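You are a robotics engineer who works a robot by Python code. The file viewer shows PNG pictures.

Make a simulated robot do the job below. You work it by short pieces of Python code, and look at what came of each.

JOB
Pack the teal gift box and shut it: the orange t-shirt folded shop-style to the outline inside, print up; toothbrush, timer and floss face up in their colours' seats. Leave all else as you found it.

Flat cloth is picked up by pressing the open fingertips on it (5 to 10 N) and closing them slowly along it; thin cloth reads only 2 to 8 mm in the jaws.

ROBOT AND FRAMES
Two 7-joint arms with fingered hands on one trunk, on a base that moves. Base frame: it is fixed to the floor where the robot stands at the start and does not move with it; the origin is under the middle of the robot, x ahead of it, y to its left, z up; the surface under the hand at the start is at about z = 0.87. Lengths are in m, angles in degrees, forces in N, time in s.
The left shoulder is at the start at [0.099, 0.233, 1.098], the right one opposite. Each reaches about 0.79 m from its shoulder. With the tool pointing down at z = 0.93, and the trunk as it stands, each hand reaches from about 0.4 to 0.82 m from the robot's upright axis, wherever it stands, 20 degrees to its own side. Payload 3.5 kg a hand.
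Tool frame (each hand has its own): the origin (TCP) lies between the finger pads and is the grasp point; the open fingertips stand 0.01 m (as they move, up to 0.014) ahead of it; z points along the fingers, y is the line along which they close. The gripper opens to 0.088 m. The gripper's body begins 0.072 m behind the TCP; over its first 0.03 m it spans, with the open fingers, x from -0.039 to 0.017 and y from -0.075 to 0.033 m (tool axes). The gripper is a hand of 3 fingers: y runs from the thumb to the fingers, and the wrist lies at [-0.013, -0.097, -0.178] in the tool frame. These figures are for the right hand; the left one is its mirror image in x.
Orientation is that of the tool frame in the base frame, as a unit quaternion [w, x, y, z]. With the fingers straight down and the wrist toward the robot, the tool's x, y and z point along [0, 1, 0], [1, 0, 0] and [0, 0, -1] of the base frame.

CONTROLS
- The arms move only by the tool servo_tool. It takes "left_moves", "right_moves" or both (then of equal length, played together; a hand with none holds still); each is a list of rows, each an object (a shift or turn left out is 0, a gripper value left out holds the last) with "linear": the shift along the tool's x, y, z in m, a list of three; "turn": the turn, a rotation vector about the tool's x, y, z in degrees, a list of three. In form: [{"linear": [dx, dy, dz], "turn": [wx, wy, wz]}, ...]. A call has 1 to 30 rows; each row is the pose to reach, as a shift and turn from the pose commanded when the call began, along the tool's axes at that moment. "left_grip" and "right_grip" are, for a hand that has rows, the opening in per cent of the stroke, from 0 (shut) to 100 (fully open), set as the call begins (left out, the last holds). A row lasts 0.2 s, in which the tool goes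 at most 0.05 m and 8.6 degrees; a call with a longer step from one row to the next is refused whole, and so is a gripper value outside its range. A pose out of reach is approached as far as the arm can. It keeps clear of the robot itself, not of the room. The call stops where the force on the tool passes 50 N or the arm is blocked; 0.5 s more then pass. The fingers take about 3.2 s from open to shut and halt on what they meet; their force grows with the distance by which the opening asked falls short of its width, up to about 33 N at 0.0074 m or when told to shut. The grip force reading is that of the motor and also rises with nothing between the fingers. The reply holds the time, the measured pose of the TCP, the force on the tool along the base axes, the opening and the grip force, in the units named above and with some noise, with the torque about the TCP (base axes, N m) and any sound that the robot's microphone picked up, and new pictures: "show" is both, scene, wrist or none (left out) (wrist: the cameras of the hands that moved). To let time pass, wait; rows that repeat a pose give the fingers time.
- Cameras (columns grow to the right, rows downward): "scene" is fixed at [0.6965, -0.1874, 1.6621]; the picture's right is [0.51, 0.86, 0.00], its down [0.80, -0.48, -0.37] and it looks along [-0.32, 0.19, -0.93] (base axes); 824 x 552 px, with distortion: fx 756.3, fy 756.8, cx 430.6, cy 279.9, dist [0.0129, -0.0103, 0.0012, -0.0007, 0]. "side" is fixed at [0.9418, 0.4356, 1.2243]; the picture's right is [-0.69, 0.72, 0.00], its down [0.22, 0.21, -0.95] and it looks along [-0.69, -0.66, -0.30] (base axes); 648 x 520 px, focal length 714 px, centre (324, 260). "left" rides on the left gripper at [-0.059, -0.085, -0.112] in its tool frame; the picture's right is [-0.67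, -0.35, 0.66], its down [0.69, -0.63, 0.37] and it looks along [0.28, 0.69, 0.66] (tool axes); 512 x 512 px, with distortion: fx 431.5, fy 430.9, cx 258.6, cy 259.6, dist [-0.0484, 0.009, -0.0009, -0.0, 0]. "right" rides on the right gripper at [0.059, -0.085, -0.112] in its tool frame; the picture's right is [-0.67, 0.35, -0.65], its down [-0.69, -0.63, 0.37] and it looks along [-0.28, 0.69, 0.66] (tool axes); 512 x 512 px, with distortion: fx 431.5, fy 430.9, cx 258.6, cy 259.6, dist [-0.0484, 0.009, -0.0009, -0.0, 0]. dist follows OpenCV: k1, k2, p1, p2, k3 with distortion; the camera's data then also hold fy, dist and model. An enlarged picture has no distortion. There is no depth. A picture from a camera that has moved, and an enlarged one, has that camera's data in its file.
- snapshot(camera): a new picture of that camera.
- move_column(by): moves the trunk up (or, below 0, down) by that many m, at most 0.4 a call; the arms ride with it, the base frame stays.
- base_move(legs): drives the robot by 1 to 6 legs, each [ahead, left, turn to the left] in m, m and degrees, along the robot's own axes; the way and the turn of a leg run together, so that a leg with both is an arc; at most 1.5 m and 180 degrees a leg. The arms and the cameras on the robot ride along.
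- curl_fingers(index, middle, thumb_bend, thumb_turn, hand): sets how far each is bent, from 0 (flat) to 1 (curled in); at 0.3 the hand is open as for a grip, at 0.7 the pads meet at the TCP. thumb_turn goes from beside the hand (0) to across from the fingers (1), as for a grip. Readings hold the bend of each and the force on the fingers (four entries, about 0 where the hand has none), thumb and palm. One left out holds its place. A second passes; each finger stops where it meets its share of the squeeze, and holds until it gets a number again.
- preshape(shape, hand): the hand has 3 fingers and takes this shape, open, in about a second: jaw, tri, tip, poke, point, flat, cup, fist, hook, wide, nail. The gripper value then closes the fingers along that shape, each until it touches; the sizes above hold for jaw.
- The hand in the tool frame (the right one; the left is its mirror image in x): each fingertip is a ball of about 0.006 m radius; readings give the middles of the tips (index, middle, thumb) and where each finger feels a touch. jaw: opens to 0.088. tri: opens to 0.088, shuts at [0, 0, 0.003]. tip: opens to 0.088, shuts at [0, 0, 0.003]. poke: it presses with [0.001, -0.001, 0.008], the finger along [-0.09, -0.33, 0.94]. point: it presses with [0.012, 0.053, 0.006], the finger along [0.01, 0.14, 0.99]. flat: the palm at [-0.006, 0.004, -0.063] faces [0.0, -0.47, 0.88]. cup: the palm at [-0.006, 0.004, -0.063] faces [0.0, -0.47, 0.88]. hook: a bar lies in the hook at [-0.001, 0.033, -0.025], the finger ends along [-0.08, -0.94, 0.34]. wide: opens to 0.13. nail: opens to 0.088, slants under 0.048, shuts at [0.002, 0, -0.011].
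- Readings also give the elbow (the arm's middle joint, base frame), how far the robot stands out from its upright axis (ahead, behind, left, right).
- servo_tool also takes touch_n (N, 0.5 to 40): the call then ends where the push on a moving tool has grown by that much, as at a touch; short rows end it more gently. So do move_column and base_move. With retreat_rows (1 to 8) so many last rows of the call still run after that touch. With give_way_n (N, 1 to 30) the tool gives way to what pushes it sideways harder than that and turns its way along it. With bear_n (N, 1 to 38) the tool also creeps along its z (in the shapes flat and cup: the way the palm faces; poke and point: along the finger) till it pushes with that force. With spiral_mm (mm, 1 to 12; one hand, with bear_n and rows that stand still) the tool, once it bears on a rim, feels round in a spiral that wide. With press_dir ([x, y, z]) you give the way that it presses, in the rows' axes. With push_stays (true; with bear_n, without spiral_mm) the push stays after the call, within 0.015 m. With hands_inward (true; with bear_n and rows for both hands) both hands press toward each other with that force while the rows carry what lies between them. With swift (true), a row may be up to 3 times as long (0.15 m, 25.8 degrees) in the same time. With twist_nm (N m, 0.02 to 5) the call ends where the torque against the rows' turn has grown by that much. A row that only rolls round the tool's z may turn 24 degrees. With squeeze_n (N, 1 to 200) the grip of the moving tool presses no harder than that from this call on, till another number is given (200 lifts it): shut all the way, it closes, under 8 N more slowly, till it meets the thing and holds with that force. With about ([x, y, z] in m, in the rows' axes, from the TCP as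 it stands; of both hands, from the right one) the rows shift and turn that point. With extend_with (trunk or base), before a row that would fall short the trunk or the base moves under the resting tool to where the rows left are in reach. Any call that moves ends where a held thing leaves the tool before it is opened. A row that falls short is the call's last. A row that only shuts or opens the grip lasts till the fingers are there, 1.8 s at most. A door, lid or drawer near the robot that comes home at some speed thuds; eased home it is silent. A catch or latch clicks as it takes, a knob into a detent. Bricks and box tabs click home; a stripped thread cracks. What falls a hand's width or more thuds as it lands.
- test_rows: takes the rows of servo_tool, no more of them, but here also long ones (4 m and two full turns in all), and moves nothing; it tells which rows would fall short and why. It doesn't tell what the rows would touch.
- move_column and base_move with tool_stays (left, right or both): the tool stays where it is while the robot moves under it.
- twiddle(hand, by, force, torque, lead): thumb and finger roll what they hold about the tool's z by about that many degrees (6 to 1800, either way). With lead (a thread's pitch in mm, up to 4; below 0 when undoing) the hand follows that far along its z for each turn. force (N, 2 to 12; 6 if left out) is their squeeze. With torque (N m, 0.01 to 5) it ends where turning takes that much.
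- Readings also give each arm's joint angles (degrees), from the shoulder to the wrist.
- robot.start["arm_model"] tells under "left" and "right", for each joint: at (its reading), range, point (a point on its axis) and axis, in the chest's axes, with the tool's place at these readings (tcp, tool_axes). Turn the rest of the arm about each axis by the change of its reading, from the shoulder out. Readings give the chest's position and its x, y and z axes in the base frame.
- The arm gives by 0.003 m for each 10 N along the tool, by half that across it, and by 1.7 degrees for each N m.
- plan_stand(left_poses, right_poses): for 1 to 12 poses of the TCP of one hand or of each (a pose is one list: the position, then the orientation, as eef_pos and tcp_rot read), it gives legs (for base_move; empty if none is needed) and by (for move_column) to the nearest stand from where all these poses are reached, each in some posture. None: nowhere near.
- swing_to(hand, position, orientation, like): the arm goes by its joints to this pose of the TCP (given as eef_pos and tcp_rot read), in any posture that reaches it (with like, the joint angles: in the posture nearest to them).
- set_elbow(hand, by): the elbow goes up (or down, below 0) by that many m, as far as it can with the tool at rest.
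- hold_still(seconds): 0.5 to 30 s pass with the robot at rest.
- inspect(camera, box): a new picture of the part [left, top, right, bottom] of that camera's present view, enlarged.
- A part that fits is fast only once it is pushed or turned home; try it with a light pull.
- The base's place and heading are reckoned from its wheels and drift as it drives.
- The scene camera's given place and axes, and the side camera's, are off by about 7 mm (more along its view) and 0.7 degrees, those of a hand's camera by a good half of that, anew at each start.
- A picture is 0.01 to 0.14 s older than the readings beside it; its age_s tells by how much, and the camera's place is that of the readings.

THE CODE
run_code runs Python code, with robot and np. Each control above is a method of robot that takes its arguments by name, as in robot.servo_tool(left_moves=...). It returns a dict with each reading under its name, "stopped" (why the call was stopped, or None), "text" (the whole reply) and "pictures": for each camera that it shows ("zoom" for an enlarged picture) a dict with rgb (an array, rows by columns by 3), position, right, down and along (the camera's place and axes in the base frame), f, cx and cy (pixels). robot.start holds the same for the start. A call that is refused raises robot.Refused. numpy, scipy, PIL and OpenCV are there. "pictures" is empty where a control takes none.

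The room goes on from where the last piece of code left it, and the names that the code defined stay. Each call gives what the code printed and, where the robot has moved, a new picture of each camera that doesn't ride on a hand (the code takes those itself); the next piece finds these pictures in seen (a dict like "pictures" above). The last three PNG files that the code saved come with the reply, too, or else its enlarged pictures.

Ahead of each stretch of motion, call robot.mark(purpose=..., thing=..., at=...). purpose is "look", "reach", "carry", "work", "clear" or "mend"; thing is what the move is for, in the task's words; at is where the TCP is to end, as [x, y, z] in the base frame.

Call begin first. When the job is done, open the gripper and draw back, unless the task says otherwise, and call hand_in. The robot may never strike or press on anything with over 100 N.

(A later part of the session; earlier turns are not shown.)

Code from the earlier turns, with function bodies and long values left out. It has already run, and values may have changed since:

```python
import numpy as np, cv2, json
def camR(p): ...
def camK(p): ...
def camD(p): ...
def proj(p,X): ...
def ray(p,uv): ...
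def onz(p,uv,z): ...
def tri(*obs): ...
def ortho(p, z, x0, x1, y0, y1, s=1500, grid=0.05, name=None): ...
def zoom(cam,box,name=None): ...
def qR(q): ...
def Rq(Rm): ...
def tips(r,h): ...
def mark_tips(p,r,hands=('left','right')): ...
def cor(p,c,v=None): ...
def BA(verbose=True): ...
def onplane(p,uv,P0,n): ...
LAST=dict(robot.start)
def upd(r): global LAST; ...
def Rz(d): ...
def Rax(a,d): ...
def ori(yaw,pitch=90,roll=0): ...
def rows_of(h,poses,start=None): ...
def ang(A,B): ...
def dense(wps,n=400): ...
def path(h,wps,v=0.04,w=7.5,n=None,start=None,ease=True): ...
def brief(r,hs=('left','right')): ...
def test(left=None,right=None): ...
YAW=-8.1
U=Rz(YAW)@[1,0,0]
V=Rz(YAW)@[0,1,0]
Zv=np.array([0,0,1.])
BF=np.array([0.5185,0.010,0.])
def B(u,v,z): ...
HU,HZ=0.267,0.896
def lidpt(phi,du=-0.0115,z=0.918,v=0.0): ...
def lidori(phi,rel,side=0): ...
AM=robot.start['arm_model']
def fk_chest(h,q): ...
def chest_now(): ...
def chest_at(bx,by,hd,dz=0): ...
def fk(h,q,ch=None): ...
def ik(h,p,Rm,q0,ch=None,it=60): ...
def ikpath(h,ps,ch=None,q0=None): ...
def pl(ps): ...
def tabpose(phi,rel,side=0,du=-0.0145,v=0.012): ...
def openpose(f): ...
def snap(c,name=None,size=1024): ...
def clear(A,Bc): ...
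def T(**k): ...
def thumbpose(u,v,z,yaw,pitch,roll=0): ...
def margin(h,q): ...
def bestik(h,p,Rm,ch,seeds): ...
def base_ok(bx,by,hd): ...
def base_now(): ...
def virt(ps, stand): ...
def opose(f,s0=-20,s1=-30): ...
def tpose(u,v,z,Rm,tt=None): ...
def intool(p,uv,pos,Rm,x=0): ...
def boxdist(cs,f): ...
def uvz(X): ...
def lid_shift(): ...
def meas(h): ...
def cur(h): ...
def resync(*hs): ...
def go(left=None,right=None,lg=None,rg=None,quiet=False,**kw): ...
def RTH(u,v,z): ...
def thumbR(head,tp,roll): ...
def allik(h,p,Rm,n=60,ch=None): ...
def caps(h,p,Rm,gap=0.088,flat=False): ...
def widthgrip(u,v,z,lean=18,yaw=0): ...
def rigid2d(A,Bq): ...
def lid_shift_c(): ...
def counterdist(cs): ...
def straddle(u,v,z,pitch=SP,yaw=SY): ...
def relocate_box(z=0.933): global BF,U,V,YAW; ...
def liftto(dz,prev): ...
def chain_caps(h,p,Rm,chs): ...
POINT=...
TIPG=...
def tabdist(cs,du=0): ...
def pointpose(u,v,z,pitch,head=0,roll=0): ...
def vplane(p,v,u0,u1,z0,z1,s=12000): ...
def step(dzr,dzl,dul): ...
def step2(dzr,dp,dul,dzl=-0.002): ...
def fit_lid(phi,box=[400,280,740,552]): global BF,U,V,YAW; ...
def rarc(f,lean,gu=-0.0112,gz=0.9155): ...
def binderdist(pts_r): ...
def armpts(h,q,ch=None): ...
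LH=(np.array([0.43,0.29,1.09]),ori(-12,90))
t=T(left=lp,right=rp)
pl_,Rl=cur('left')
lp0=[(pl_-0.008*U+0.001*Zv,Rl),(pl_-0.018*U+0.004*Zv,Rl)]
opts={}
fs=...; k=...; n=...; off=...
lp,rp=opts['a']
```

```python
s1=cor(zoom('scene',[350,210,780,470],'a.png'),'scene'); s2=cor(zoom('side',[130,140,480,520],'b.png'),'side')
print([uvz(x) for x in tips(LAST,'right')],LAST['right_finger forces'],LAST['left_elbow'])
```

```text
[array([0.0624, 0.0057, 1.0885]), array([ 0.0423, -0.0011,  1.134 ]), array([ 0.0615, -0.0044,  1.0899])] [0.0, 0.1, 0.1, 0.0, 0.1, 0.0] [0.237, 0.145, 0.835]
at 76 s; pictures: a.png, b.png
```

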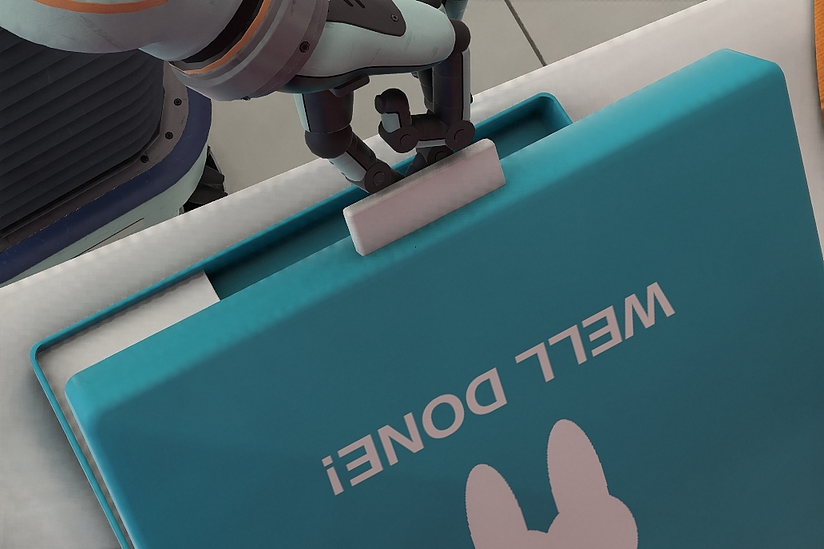

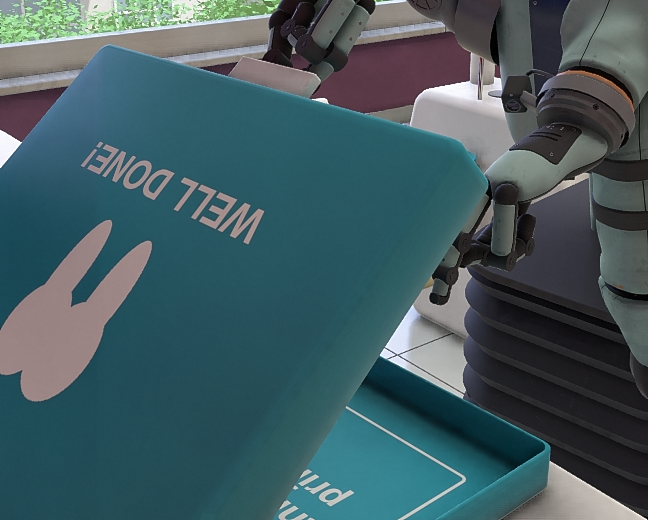

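```python
import inspect as _i
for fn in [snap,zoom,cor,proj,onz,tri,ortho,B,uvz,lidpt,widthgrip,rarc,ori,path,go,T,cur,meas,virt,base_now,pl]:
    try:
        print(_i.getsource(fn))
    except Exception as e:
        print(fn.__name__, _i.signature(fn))
ps=snap('scene','a_scene'); pd=snap('side','a_side'); plf=snap('left','a_left')
```

```text
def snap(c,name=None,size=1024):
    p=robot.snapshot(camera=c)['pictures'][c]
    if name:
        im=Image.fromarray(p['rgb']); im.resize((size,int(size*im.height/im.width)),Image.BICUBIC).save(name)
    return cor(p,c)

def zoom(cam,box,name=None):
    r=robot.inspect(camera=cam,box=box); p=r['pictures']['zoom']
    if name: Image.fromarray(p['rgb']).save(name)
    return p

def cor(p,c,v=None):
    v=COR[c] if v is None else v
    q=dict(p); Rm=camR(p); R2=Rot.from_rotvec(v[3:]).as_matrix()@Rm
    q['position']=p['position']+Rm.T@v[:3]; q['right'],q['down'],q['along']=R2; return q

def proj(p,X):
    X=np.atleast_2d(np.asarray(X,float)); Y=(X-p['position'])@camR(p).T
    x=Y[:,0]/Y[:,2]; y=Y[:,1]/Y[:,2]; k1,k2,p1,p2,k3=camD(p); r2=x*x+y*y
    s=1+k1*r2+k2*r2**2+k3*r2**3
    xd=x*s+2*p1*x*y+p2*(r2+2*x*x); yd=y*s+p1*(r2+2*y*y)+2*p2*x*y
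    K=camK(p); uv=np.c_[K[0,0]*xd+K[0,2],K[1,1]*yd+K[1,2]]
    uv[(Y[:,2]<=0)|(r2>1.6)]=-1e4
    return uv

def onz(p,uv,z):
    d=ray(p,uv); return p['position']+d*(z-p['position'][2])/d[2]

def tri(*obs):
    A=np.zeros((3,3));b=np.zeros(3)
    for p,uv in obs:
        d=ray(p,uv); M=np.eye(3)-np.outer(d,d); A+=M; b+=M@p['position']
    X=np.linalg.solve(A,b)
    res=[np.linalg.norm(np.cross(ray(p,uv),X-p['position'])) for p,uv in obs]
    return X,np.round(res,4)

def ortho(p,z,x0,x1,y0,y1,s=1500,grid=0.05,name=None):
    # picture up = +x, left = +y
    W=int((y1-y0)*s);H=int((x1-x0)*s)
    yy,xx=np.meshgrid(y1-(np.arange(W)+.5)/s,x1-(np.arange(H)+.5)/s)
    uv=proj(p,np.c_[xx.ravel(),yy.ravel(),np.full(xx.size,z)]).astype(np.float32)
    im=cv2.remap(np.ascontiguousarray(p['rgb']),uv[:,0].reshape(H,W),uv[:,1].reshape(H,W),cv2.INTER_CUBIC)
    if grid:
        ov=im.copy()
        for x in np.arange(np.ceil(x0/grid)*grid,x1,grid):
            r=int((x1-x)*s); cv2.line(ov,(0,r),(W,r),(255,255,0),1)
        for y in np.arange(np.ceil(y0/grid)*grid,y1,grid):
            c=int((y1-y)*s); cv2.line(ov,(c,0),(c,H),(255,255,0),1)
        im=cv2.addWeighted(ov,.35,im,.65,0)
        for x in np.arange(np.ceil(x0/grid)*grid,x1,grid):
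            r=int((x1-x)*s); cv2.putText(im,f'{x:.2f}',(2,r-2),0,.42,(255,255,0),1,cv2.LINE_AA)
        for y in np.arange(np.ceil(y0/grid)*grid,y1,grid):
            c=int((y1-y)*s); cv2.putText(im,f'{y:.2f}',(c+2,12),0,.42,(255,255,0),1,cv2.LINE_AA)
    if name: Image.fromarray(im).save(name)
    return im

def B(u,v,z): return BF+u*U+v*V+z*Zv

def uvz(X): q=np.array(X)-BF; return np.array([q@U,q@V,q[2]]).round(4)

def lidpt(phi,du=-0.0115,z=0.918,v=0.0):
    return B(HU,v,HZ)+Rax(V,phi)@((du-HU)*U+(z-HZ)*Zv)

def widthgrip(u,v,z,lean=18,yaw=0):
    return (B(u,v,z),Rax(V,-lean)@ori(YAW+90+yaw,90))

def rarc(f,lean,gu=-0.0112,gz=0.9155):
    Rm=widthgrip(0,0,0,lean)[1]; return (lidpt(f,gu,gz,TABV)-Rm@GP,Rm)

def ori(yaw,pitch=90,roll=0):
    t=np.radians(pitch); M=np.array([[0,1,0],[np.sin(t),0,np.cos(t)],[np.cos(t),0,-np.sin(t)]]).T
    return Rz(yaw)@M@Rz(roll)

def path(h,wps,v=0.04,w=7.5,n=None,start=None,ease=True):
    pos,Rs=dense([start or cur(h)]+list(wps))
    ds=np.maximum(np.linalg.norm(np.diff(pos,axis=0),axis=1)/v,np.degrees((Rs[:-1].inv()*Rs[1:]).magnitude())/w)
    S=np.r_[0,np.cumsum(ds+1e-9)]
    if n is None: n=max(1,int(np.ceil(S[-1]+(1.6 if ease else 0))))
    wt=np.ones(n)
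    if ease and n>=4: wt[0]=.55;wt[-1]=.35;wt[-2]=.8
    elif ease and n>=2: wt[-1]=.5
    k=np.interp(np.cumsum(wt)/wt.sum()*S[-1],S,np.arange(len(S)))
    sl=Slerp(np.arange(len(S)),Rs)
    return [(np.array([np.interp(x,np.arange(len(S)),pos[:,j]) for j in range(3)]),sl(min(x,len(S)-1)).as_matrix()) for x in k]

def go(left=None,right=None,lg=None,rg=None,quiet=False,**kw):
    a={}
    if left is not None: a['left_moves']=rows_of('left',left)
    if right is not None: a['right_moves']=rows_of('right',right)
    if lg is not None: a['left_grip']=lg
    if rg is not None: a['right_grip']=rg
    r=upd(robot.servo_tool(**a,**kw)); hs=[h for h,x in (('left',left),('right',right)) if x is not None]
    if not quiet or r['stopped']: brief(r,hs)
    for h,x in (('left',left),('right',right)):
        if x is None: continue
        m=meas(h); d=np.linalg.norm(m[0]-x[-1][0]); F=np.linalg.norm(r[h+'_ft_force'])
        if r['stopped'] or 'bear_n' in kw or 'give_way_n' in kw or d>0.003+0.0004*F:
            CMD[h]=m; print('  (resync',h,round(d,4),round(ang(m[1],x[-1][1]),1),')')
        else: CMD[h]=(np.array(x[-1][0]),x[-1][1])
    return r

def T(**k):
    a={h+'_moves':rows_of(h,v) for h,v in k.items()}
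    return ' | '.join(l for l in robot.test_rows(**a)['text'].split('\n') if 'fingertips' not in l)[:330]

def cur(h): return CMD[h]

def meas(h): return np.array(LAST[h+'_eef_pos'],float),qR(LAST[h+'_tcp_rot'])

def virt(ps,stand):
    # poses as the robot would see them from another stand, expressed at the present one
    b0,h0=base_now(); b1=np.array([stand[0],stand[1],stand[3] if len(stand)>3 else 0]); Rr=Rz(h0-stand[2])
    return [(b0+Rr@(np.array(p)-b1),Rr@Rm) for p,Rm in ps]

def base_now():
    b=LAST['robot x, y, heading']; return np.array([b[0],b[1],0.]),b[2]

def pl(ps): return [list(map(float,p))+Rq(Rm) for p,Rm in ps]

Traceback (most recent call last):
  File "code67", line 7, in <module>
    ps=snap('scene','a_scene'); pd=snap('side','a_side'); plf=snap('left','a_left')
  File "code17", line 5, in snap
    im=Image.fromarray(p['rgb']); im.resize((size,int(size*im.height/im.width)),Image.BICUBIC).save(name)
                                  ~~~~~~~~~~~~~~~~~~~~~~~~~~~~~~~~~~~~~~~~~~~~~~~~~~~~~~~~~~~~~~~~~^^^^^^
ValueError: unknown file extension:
at 76 s; pictures: none, as the robot has not moved
```

```python
ps=snap('scene','a_scene.png',1400); pd=snap('side','a_side.png',1200); plf=snap('left','a_left.png')
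```

```text
at 76 s; pictures: a_scene.png, a_side.png, a_left.png
```

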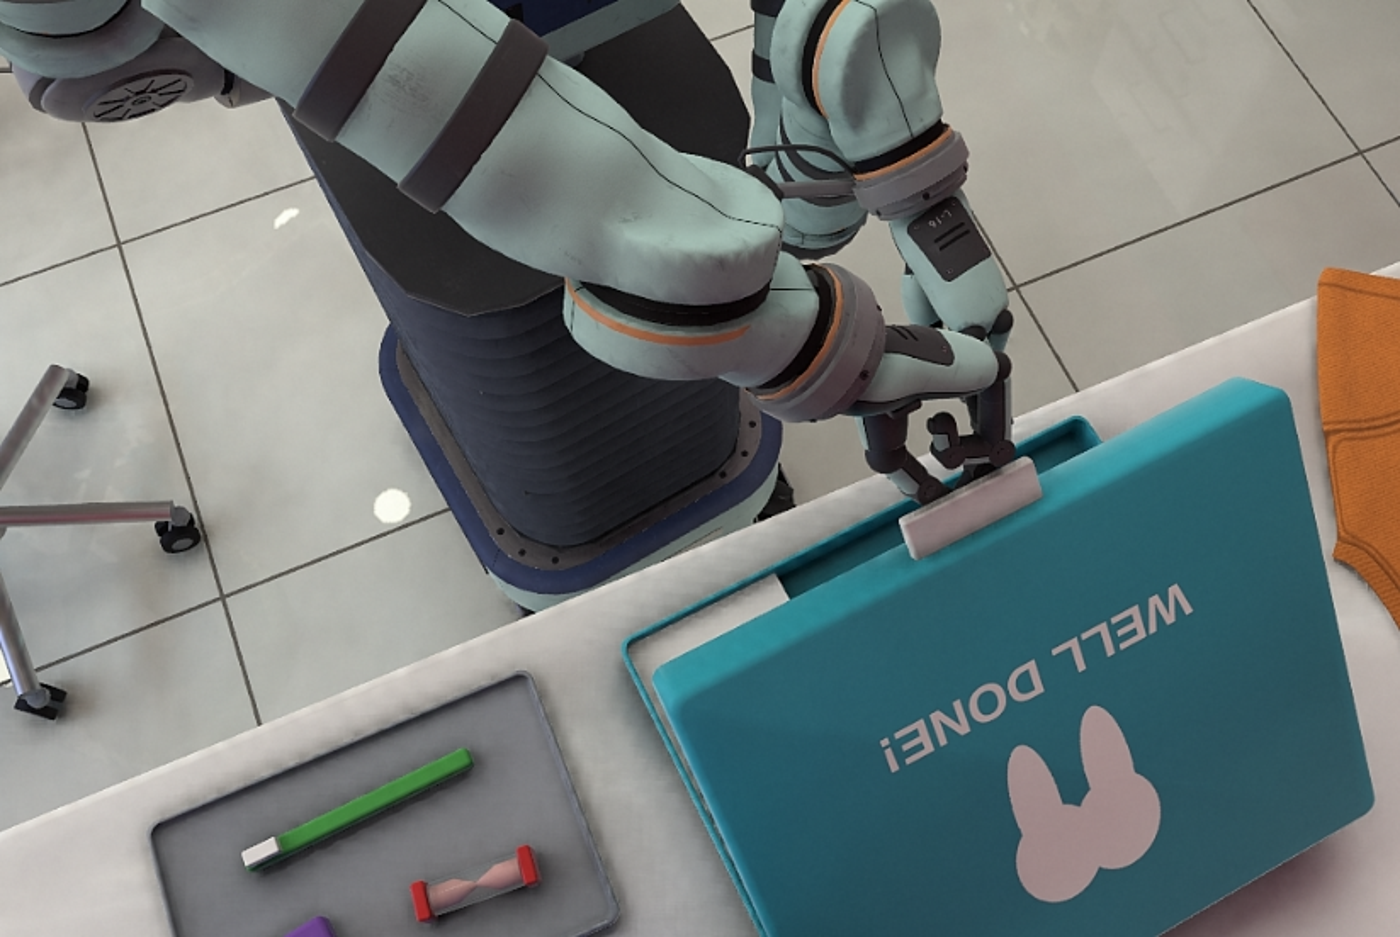

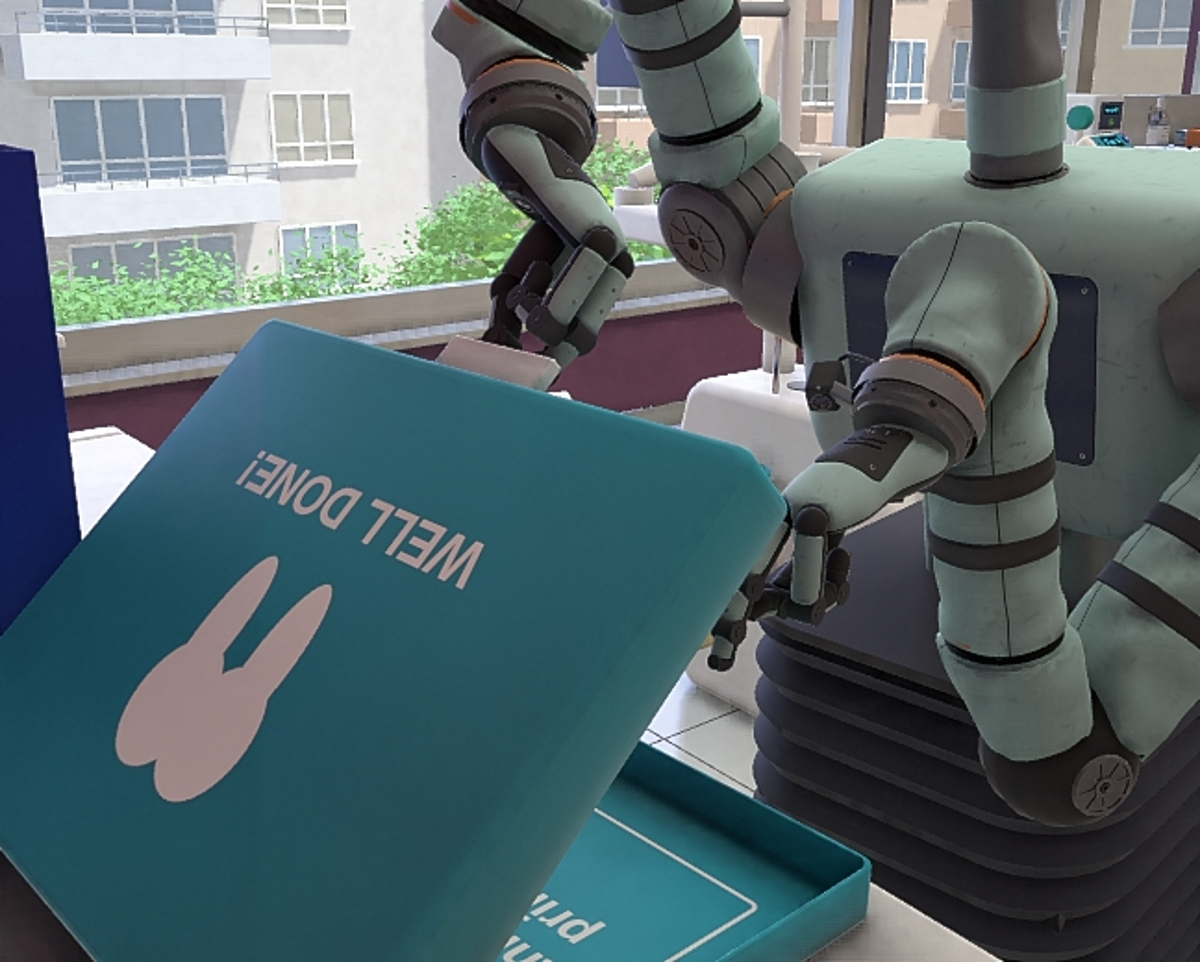

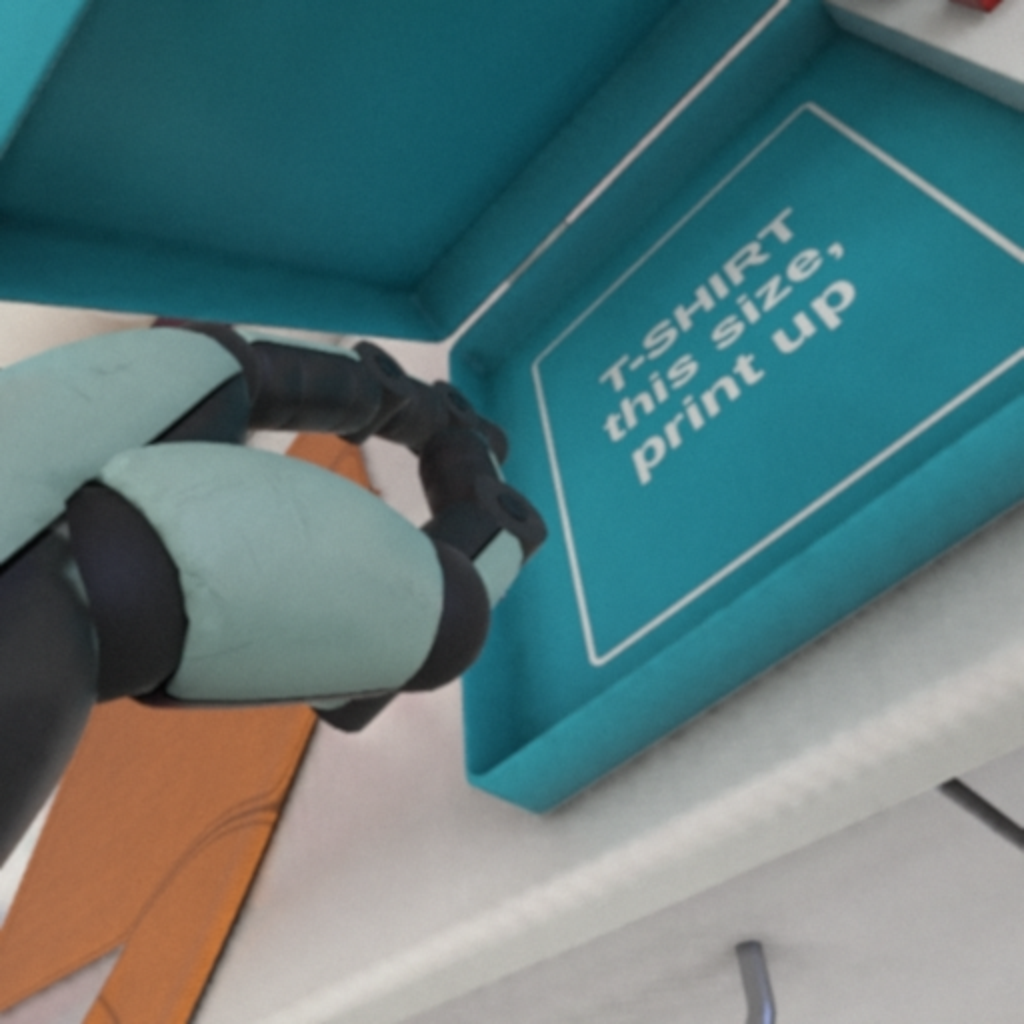

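```python
k1=1400/824; k2=1200/648
def S(u,v): return ((u+.5)/k1-.5,(v+.5)/k1-.5)
def D(u,v): return ((u+.5)/k2-.5,(v+.5)/k2-.5)
def L(u,v): return ((u+.5)/2-.5,(v+.5)/2-.5)
print('outline FL',tri((plf,L(597,662)),(pd,D(756,907))))
for n,uv in [('FL',(597,662)),('BL',(535,365)),('BR',(808,104)),('right edge',(1020,260)),('front edge',(1020,355))]:
    X=onz(plf,L(*uv),0.873); print(n,X.round(4),uvz(X))
print('rim FL', tri((plf,L(470,777)),(pd,D(870,862)),(ps,S(1088,416))))
for n,uv in [('FR',(623,641)),('FL',(1088,416)),('right side',(752,930))]:
    X=onz(ps,S(*uv),0.897); print(n,X.round(4),uvz(X))
for a,b in [((899,517),(452,337)),((1031,457),(560,361)),((915,560),(436,361)),((1042,494),(546,389))]:
    X=tri((ps,S(*a)),(pd,D(*b))); print(X,uvz(X[0]))
print(BF,YAW)
print(LAST['text'])
```

```text
outline FL (array([0.5387, 0.1449, 0.8746]), array([0.0001, 0.0001]))
FL [0.5405 0.1459 0.873 ] [0.0371 0.1341 0.873 ]
BL [0.7315 0.1332 0.873 ] [0.2284 0.1352 0.873 ]
BR [ 0.7205 -0.028   0.873 ] [ 0.2292 -0.0263  0.873 ]
right edge [ 0.5568 -0.0155  0.873 ] [ 0.065  -0.0258  0.873 ]
front edge [0.5293 0.0035 0.873 ] [ 0.0362 -0.0088  0.873 ]
rim FL (array([0.5093, 0.1827, 0.8995]), array([0.002 , 0.001 , 0.0021]))
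FR [ 0.4814 -0.1465  0.897 ] [-0.0007 -0.1619  0.897 ]
FL [0.509  0.1862 0.897 ] [0.0027 0.1719 0.897 ]
right side [ 0.6633 -0.1665  0.897 ] [ 0.1821 -0.1687  0.897 ]
(array([ 0.5562, -0.0233,  1.1063]), array([0.0027, 0.0027])) [ 0.065  -0.0335  1.1063]
(array([0.5611, 0.0482, 1.1056]), array([0.0002, 0.0002])) [0.0647 0.0381 1.1056]
(array([ 0.5714, -0.023 ,  1.0959]), array([0.0015, 0.0015])) [ 0.0801 -0.0321  1.0959]
(array([0.5739, 0.0485, 1.0945]), array([0.0035, 0.0035])) [0.0774 0.0393 1.0945]
[0.4938 0.0149 0.    ] -4.156396044367919
clock: 75.7
left_eef_pos: [0.4578, 0.1064, 0.9548]
left_tcp_rot: [0.078, 0.672, 0.731, 0.087]
left_ft_force: [1.4, 0.6, 0.8]
left_wrist_torque: [0.02, 0.15, -0.14]
left_finger_gap: 0.0805
left_finger_force: 0.0
left_shape: point
left_bend: [0.29, 1.0, 0.99, 0.87]
left_finger forces: [0.1, 0.0, 0.0, 0.1, 0.0, 0.0]
left_fingertips: [[-0.0114, 0.0533, -0.0003], [0.0082, -0.0059, -0.0476], [-0.0143, 0.0256, -0.0223]]
left_joint angles: [42.9, -11.7, -13.9, 137.7, 42.9, -164.0, 80.7]
left_elbow: [0.237, 0.145, 0.835]
right_eef_pos: [0.5578, 0.011, 1.09]
right_tcp_rot: [0.299, 0.034, 0.954, -0.009]
right_ft_force: [-0.2, 0.6, -1.2]
right_wrist_torque: [0.0, -0.13, 0.0]
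right_finger_gap: 0.0178
right_finger_force: 0.2
right_shape: tip
right_bend: [0.72, 1.0, 0.64, 1.0]
right_finger forces: [0.0, 0.1, 0.1, 0.0, 0.1, 0.0]
right_fingertips: [[0.0023, 0.0049, 0.0003], [-0.0072, -0.0017, -0.0486], [0.0022, -0.0051, -0.0014]]
right_joint angles: [166.1, 34.8, -146.9, 100.8, -141.0, -16.3, -103.8]
right_elbow: [0.241, -0.219, 1.375]
left joints allow a turn about the tool's z of: [20.0, 0.0]
right joints allow a turn about the tool's z of: [360.0, -110.0]
trunk travel left (down, up): [-0.167, 0.287]
robot x, y, heading: [0.0032, 0.0038, 0.2]
stands out: [0.57, 0.23, 0.31, 0.29]
chest position: [0.0387, 0.0004, 1.0864]
chest axes: [[0.9757, 0.0, -0.219], [0.0, 1.0, -0.0003], [0.219, 0.0003, 0.9757]]
stopped in row 7 (right hand): the held thing left the tool; the commanded pose is now the measured one
at 76 s; pictures: none, as the robot has not moved
```

```python
BF=np.array([0.4945,0.0185,0.]); YAW=-4.2; U=Rz(YAW)@np.array([1.,0,0]); V=Rz(YAW)@np.array([0,1.,0])
TIP=np.array([0.002,0,0.0])
def push(f,lean,yaw=0):
    Rm=widthgrip(0,0,0,lean,yaw)[1]; return (lidpt(f,-0.0115,0.9085,0.0)-Rm@TIP,Rm)
print(cur('right')[0],push(42,35)[0])
for l1 in (40,48,55):
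    arc=[push(f,np.interp(f,[42,60,100],[35,l1,l1])) for f in range(46,90,4)]
    print(l1,T(right=arc))
Lr=(np.array([0.49,0.27,1.08]),ori(-10,90))
pl_=path('left',[Lr]); print(len(pl_),T(left=pl_))
```

```text
[0.5578 0.011  1.09  ] [0.5643 0.0134 1.0928]
40 right hand would fall short: row 11 (row 11: the arm is stretched; short by 0.015 m and 0.0 degrees; no clear posture reaches the last pose from here; it does with the base 0.1 m ahead and 0.0 to the left; it does with the tool turned by [-2.0, -30.0, 0.0] degrees about the base axes; with extend_with the robot looks for a place
48 every row is in reach
55 every row is in reach
7 left hand would fall short: row 1, 2, 3, 4, 5, 6, 7 (row 1: the arm would meet the robot's body; short by 0.014 m and 1.0 degrees; another posture of the arm reaches the last pose; with extend_with the robot looks for a place from which the rows are in reach)
at 76 s; pictures: scene, side
```

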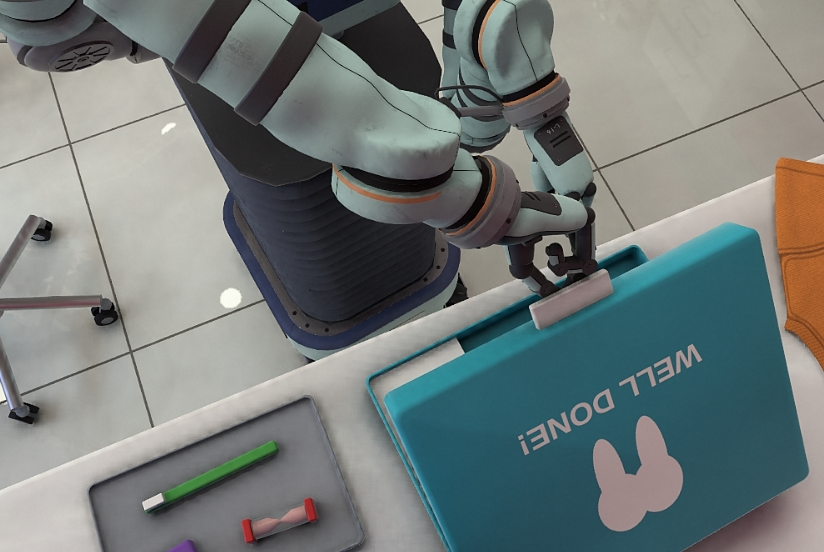

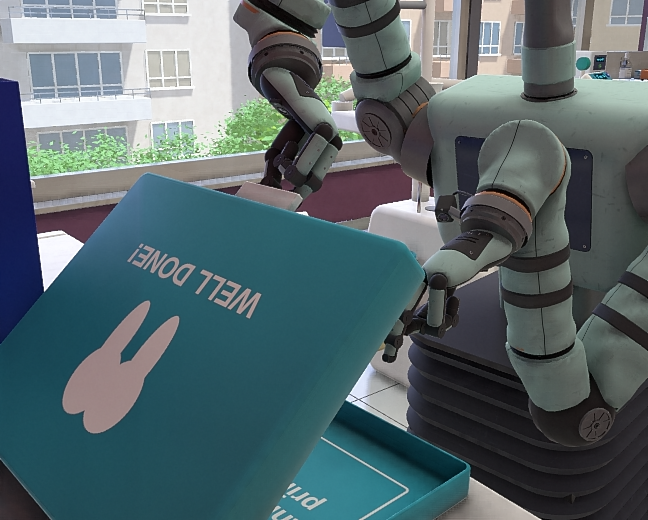

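```python
for l1,yw in ((55,0),(62,0),(70,0),(62,-10),(62,-20),(70,-20),(75,-20)):
    arc=[push(f,np.interp(f,[42,60,100],[35,48,l1]),yw*np.interp(f,[42,60,100],[0,0,1])) for f in range(46,103,4)]
    qs=ikpath('right',arc)
    print(l1,yw,T(right=arc)[:130],qs[-2][0].round(),round(qs[-2][1],4),min(binderdist(armpts('right',q)) for q,e in qs))
print(AM['left']['range'])
print(cur('left')[1].round(2))
for tgt in [((0.49,0.27,1.08),ori(-10,75)),((0.5,0.27,1.10),ori(-10,60)),((0.49,0.3,1.08),ori(-30,80)),((0.5,0.2,1.08),ori(-10,75)),((0.46,0.106,1.05),ori(-5,75))]:
    pl_=path('left',[(np.array(tgt[0]),tgt[1])]); print(tgt[0],len(pl_),T(left=pl_)[:200], ikpath('left',pl_)[-1])
for q in allik('left',*Lr,n=20): print(q.round(),fk('left',q)[2][3].round(2))
```

```text
55 0 right hand would fall short: row 13, 14, 15 (row 13: joint 3 at its end (1 is at the shoulder); short by 0.013 m and 0.0 degrees;  [ 124.   14. -145.    5. -152.  -52.  -86.] 0.0215 0.073
62 0 right hand would fall short: row 14, 15 (row 14: joint 3 at its end (1 is at the shoulder); short by 0.011 m and 1.0 degrees; no c [ 123.   14. -145.    5. -152.  -47.  -92.] 0.0089 0.071
70 0 right hand would fall short: row 15 (row 15: the arm is stretched; short by 0.009 m and 0.0 degrees; the last pose is in reach wit [ 129.   21. -135.   28. -161.  -26. -110.] 0.0001 0.067
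62 -10 right hand would fall short: row 15 (row 15: joint 3 at its end (1 is at the shoulder); short by 0.016 m and 1.0 degrees; no clear [ 128.   18. -141.   20. -155.  -32.  -95.] 0.0002 0.068
62 -20 every row is in reach [ 131.   22. -137.   34. -155.  -16. -100.] 0.0001 0.066
70 -20 every row is in reach [ 128.   29. -120.   44. -162.   -1. -121.] 0.0001 0.061
75 -20 every row is in reach [ 122.   32. -105.   48. -162.    6. -142.] 0.0001 0.058
[[-66.0, 170.0], [-23.0, 147.0], [-147.0, 147.0], [2.0, 144.0], [-164.0, 164.0], [-164.0, 164.0], [-172.0, 172.0]]
[[-0.08  0.97  0.23]
 [ 1.    0.08  0.02]
 [ 0.    0.23 -0.97]]
(0.49, 0.27, 1.08) 7 left hand would fall short: row 1, 2, 3, 4, 5, 6, 7 (row 1: the arm would meet the robot's body; short by 0.006 m and 0.0 degrees; another posture of the arm reaches the last pose; with extend_with th (array([ 107.4722,  -19.1006,   73.1409,  131.0694,   23.9666, -162.    ,
         -1.3132]), np.float64(6.025823434548836e-06))
(0.5, 0.27, 1.1) 8 left hand would fall short: row 3, 4, 5, 6, 7, 8 (row 3: the arm would meet the robot's body; short by 0.021 m and 2.0 degrees; another posture of the arm reaches the last pose; with extend_with the r (array([ 102.2946,  -18.9931,   71.0948,  136.9414,   42.845 , -162.    ,
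          4.5906]), np.float64(7.804179682967034e-05))
(0.49, 0.3, 1.08) 8 left hand would fall short: row 1, 2, 3, 4, 5, 6, 7, 8 (row 1: the arm would meet the robot's body; short by 0.007 m and 1.0 degrees; another posture of the arm reaches the last pose; with extend_with (array([ 125.5156,   -6.1333,   96.2997,  118.489 ,    8.2586, -162.    ,
        -30.8893]), np.float64(6.992603919292367e-05))
(0.5, 0.2, 1.08) 6 left hand would fall short: row 1, 2, 3, 4, 5, 6 (row 1: the arm would meet the robot's body; short by 0.007 m and 1.0 degrees; another posture of the arm reaches the last pose; with extend_with the r (array([  81.6319,  -21.    ,   38.685 ,  129.8419,   39.9564, -162.    ,
         30.678 ]), np.float64(0.02488387817692712))
(0.46, 0.106, 1.05) 4 left hand would fall short: row 1, 2, 3, 4 (row 1: the arm would meet the robot's body; short by 0.014 m and 1.0 degrees; another posture of the arm reaches the last pose; with extend_with the robot l (array([  58.1062,  -21.    ,   -0.0729,  137.3245,   39.7433, -162.    ,
         59.8781]), np.float64(0.026332423654552177))
[ 93.  94. -52. 119. 117. -91.  70.] [0.21 0.5  1.18]
[ 168.   90. -141.  119.  -98.   62. -156.] [0.17 0.47 1.28]
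[  66.   69.   -7.  118.  123. -133.   88.] [0.28 0.48 1.06]
[ 120.   97.  -84.  120. -110.   80. -160.] [0.19 0.5  1.21]
[ 80.  89. -35. 119. 117. -99.  73.] [0.22 0.5  1.15]
[  65.   56.    1.  118.  137. -161.  105.] [0.31 0.44 1.02]
[118.  97. -81. 120. 116. -81.  66.] [0.19 0.5  1.21]
[  6. 145.  13. 113. 137. -44.  38.] [0.14 0.41 1.32]
[ 157.   94. -127.  119.  115.  -68.   61.] [0.17 0.48 1.26]
[111. -17.  73. 120.  44. 162.  34.] [0.35 0.06 1.1 ]
[106.  96. -67. 120. 116. -85.  68.] [0.2 0.5 1.2]
[  77.   87.  -30.  118. -126.  103. -169.] [0.23 0.5  1.14]
[  70.   80.  -18.  118.  119. -115.   79.] [0.25 0.5  1.11]
[111. -17.  73. 120.  44. 162.  34.] [0.35 0.06 1.1 ]
at 76 s; pictures: scene, side
```

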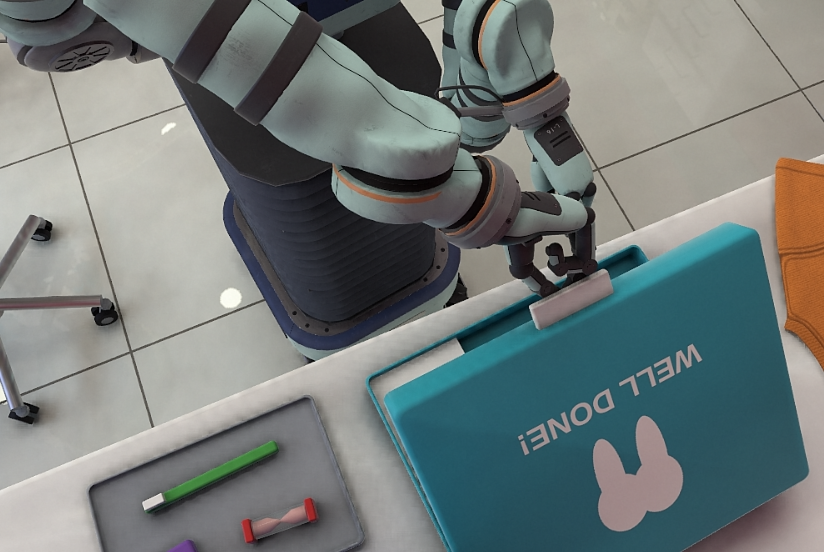

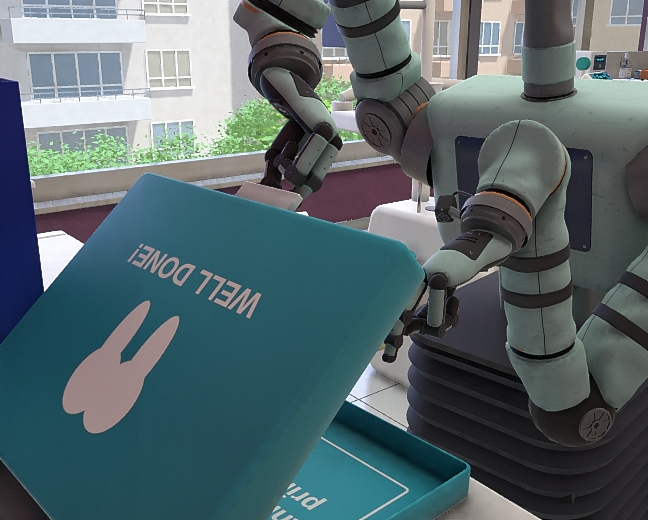

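```python
def parc(f): return push(f,np.interp(f,[42,60,100],[35,48,63]),-20*np.interp(f,[42,60,100],[0,0,1]))
fs=[42.5,44,46.5,49.5,53,56.5,60,63.5,67,70.5,73.5,75]
arc=[parc(f) for f in fs]
print(T(right=arc))
robot.mark(purpose='work',thing='lid of the teal gift box',at=list(map(float,parc(97)[0])))
r=go(right=arc)
```

```text
every row is in reach
t 79.3 stopped: None
  right [0.7012 0.0028 1.1689] F [-1.3, -1.0, -0.5] gap 0.0 grip 3.0 ff [0.0, 0.0, 0.0, 0.1, 0.0, 0.0] q [153.6, 32.1, -143.9, 73.1, -148.4, -11.9, -107.0]
  > right joints allow a turn about the tool's z of: [40.0, -50.0]
at 79 s; pictures: scene, side
```

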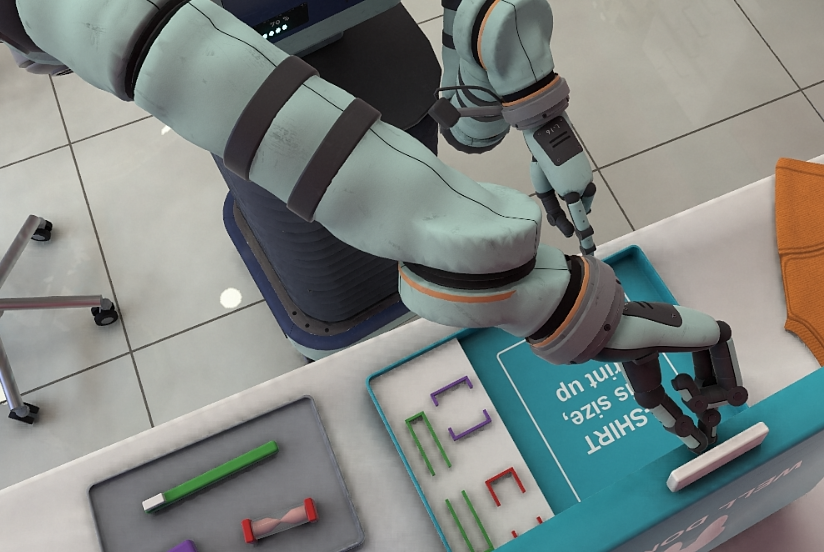

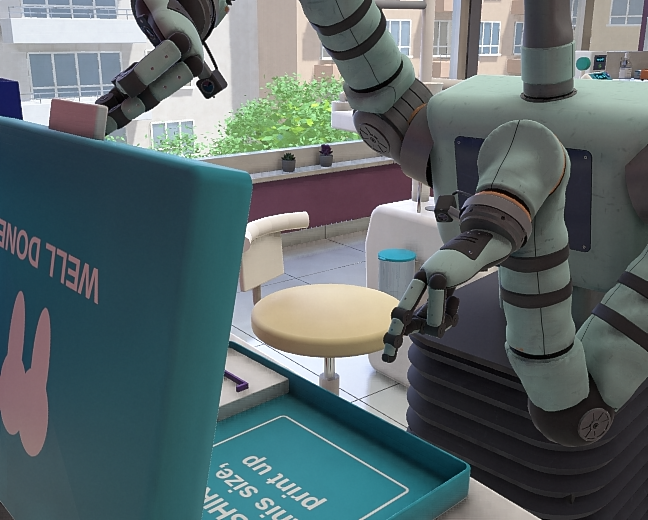

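```python
fs=[76.5,79.5,83,86.5,90,93,95.5,97.2,98]
arc=[parc(f) for f in fs]
print(T(right=arc))
r=go(right=arc)
ps=snap('scene','a_scene.png',1400)
```

```text
every row is in reach
t 82.3 stopped: None
  right [ 0.8129 -0.0055  1.1712] F [-2.5, 0.0, -0.5] gap 0.0 grip 3.0 ff [0.0, 0.1, 0.0, 0.0, 0.0, 0.0] q [133.0, 23.3, -138.3, 38.0, -146.9, -13.0, -108.7]
  > right joints allow a turn about the tool's z of: [20.0, -10.0]
at 82 s; pictures: scene, side, a_scene.png
```

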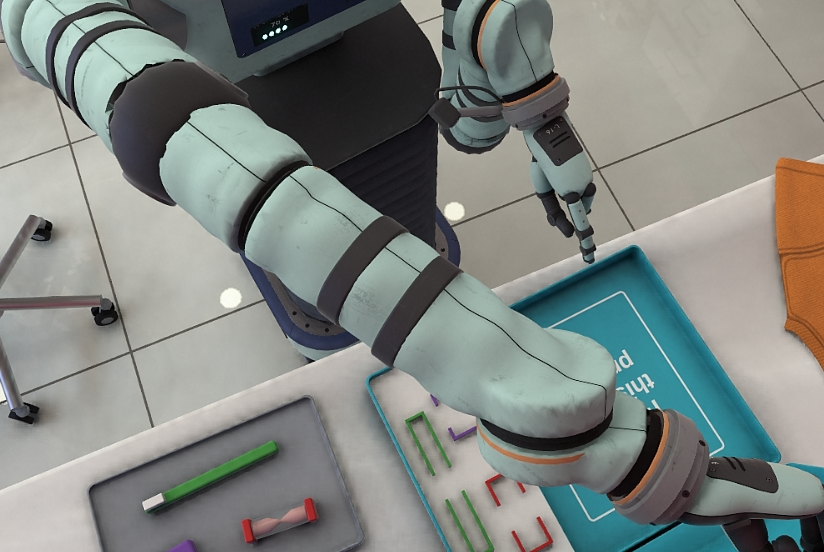

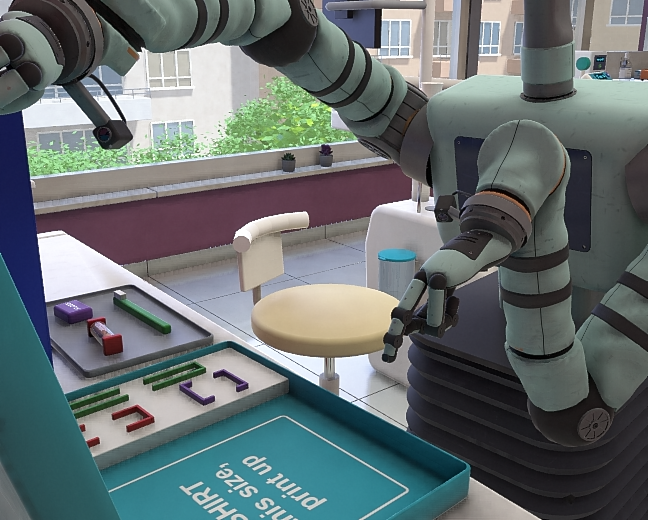

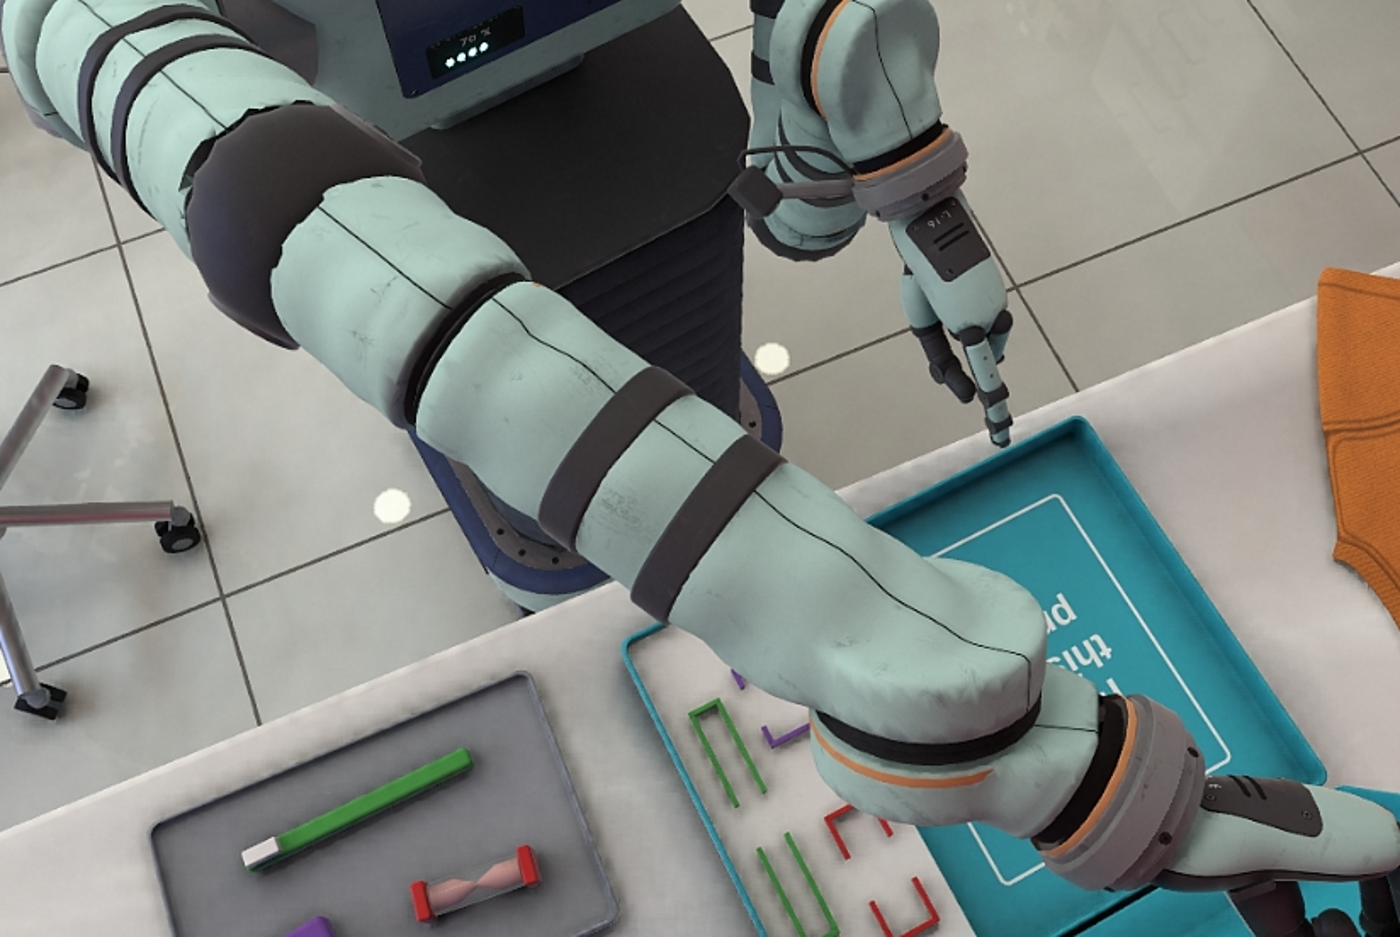

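```python
pr0=snap('right','a_right.png'); print(pr0['position'],pr0['along'])
pd=snap('side','a_side.png',1200)
```

```text
[ 0.6715 -0.0534  1.1449] [0.8554 0.5022 0.127 ]
at 82 s; pictures: a_right.png, a_side.png
```

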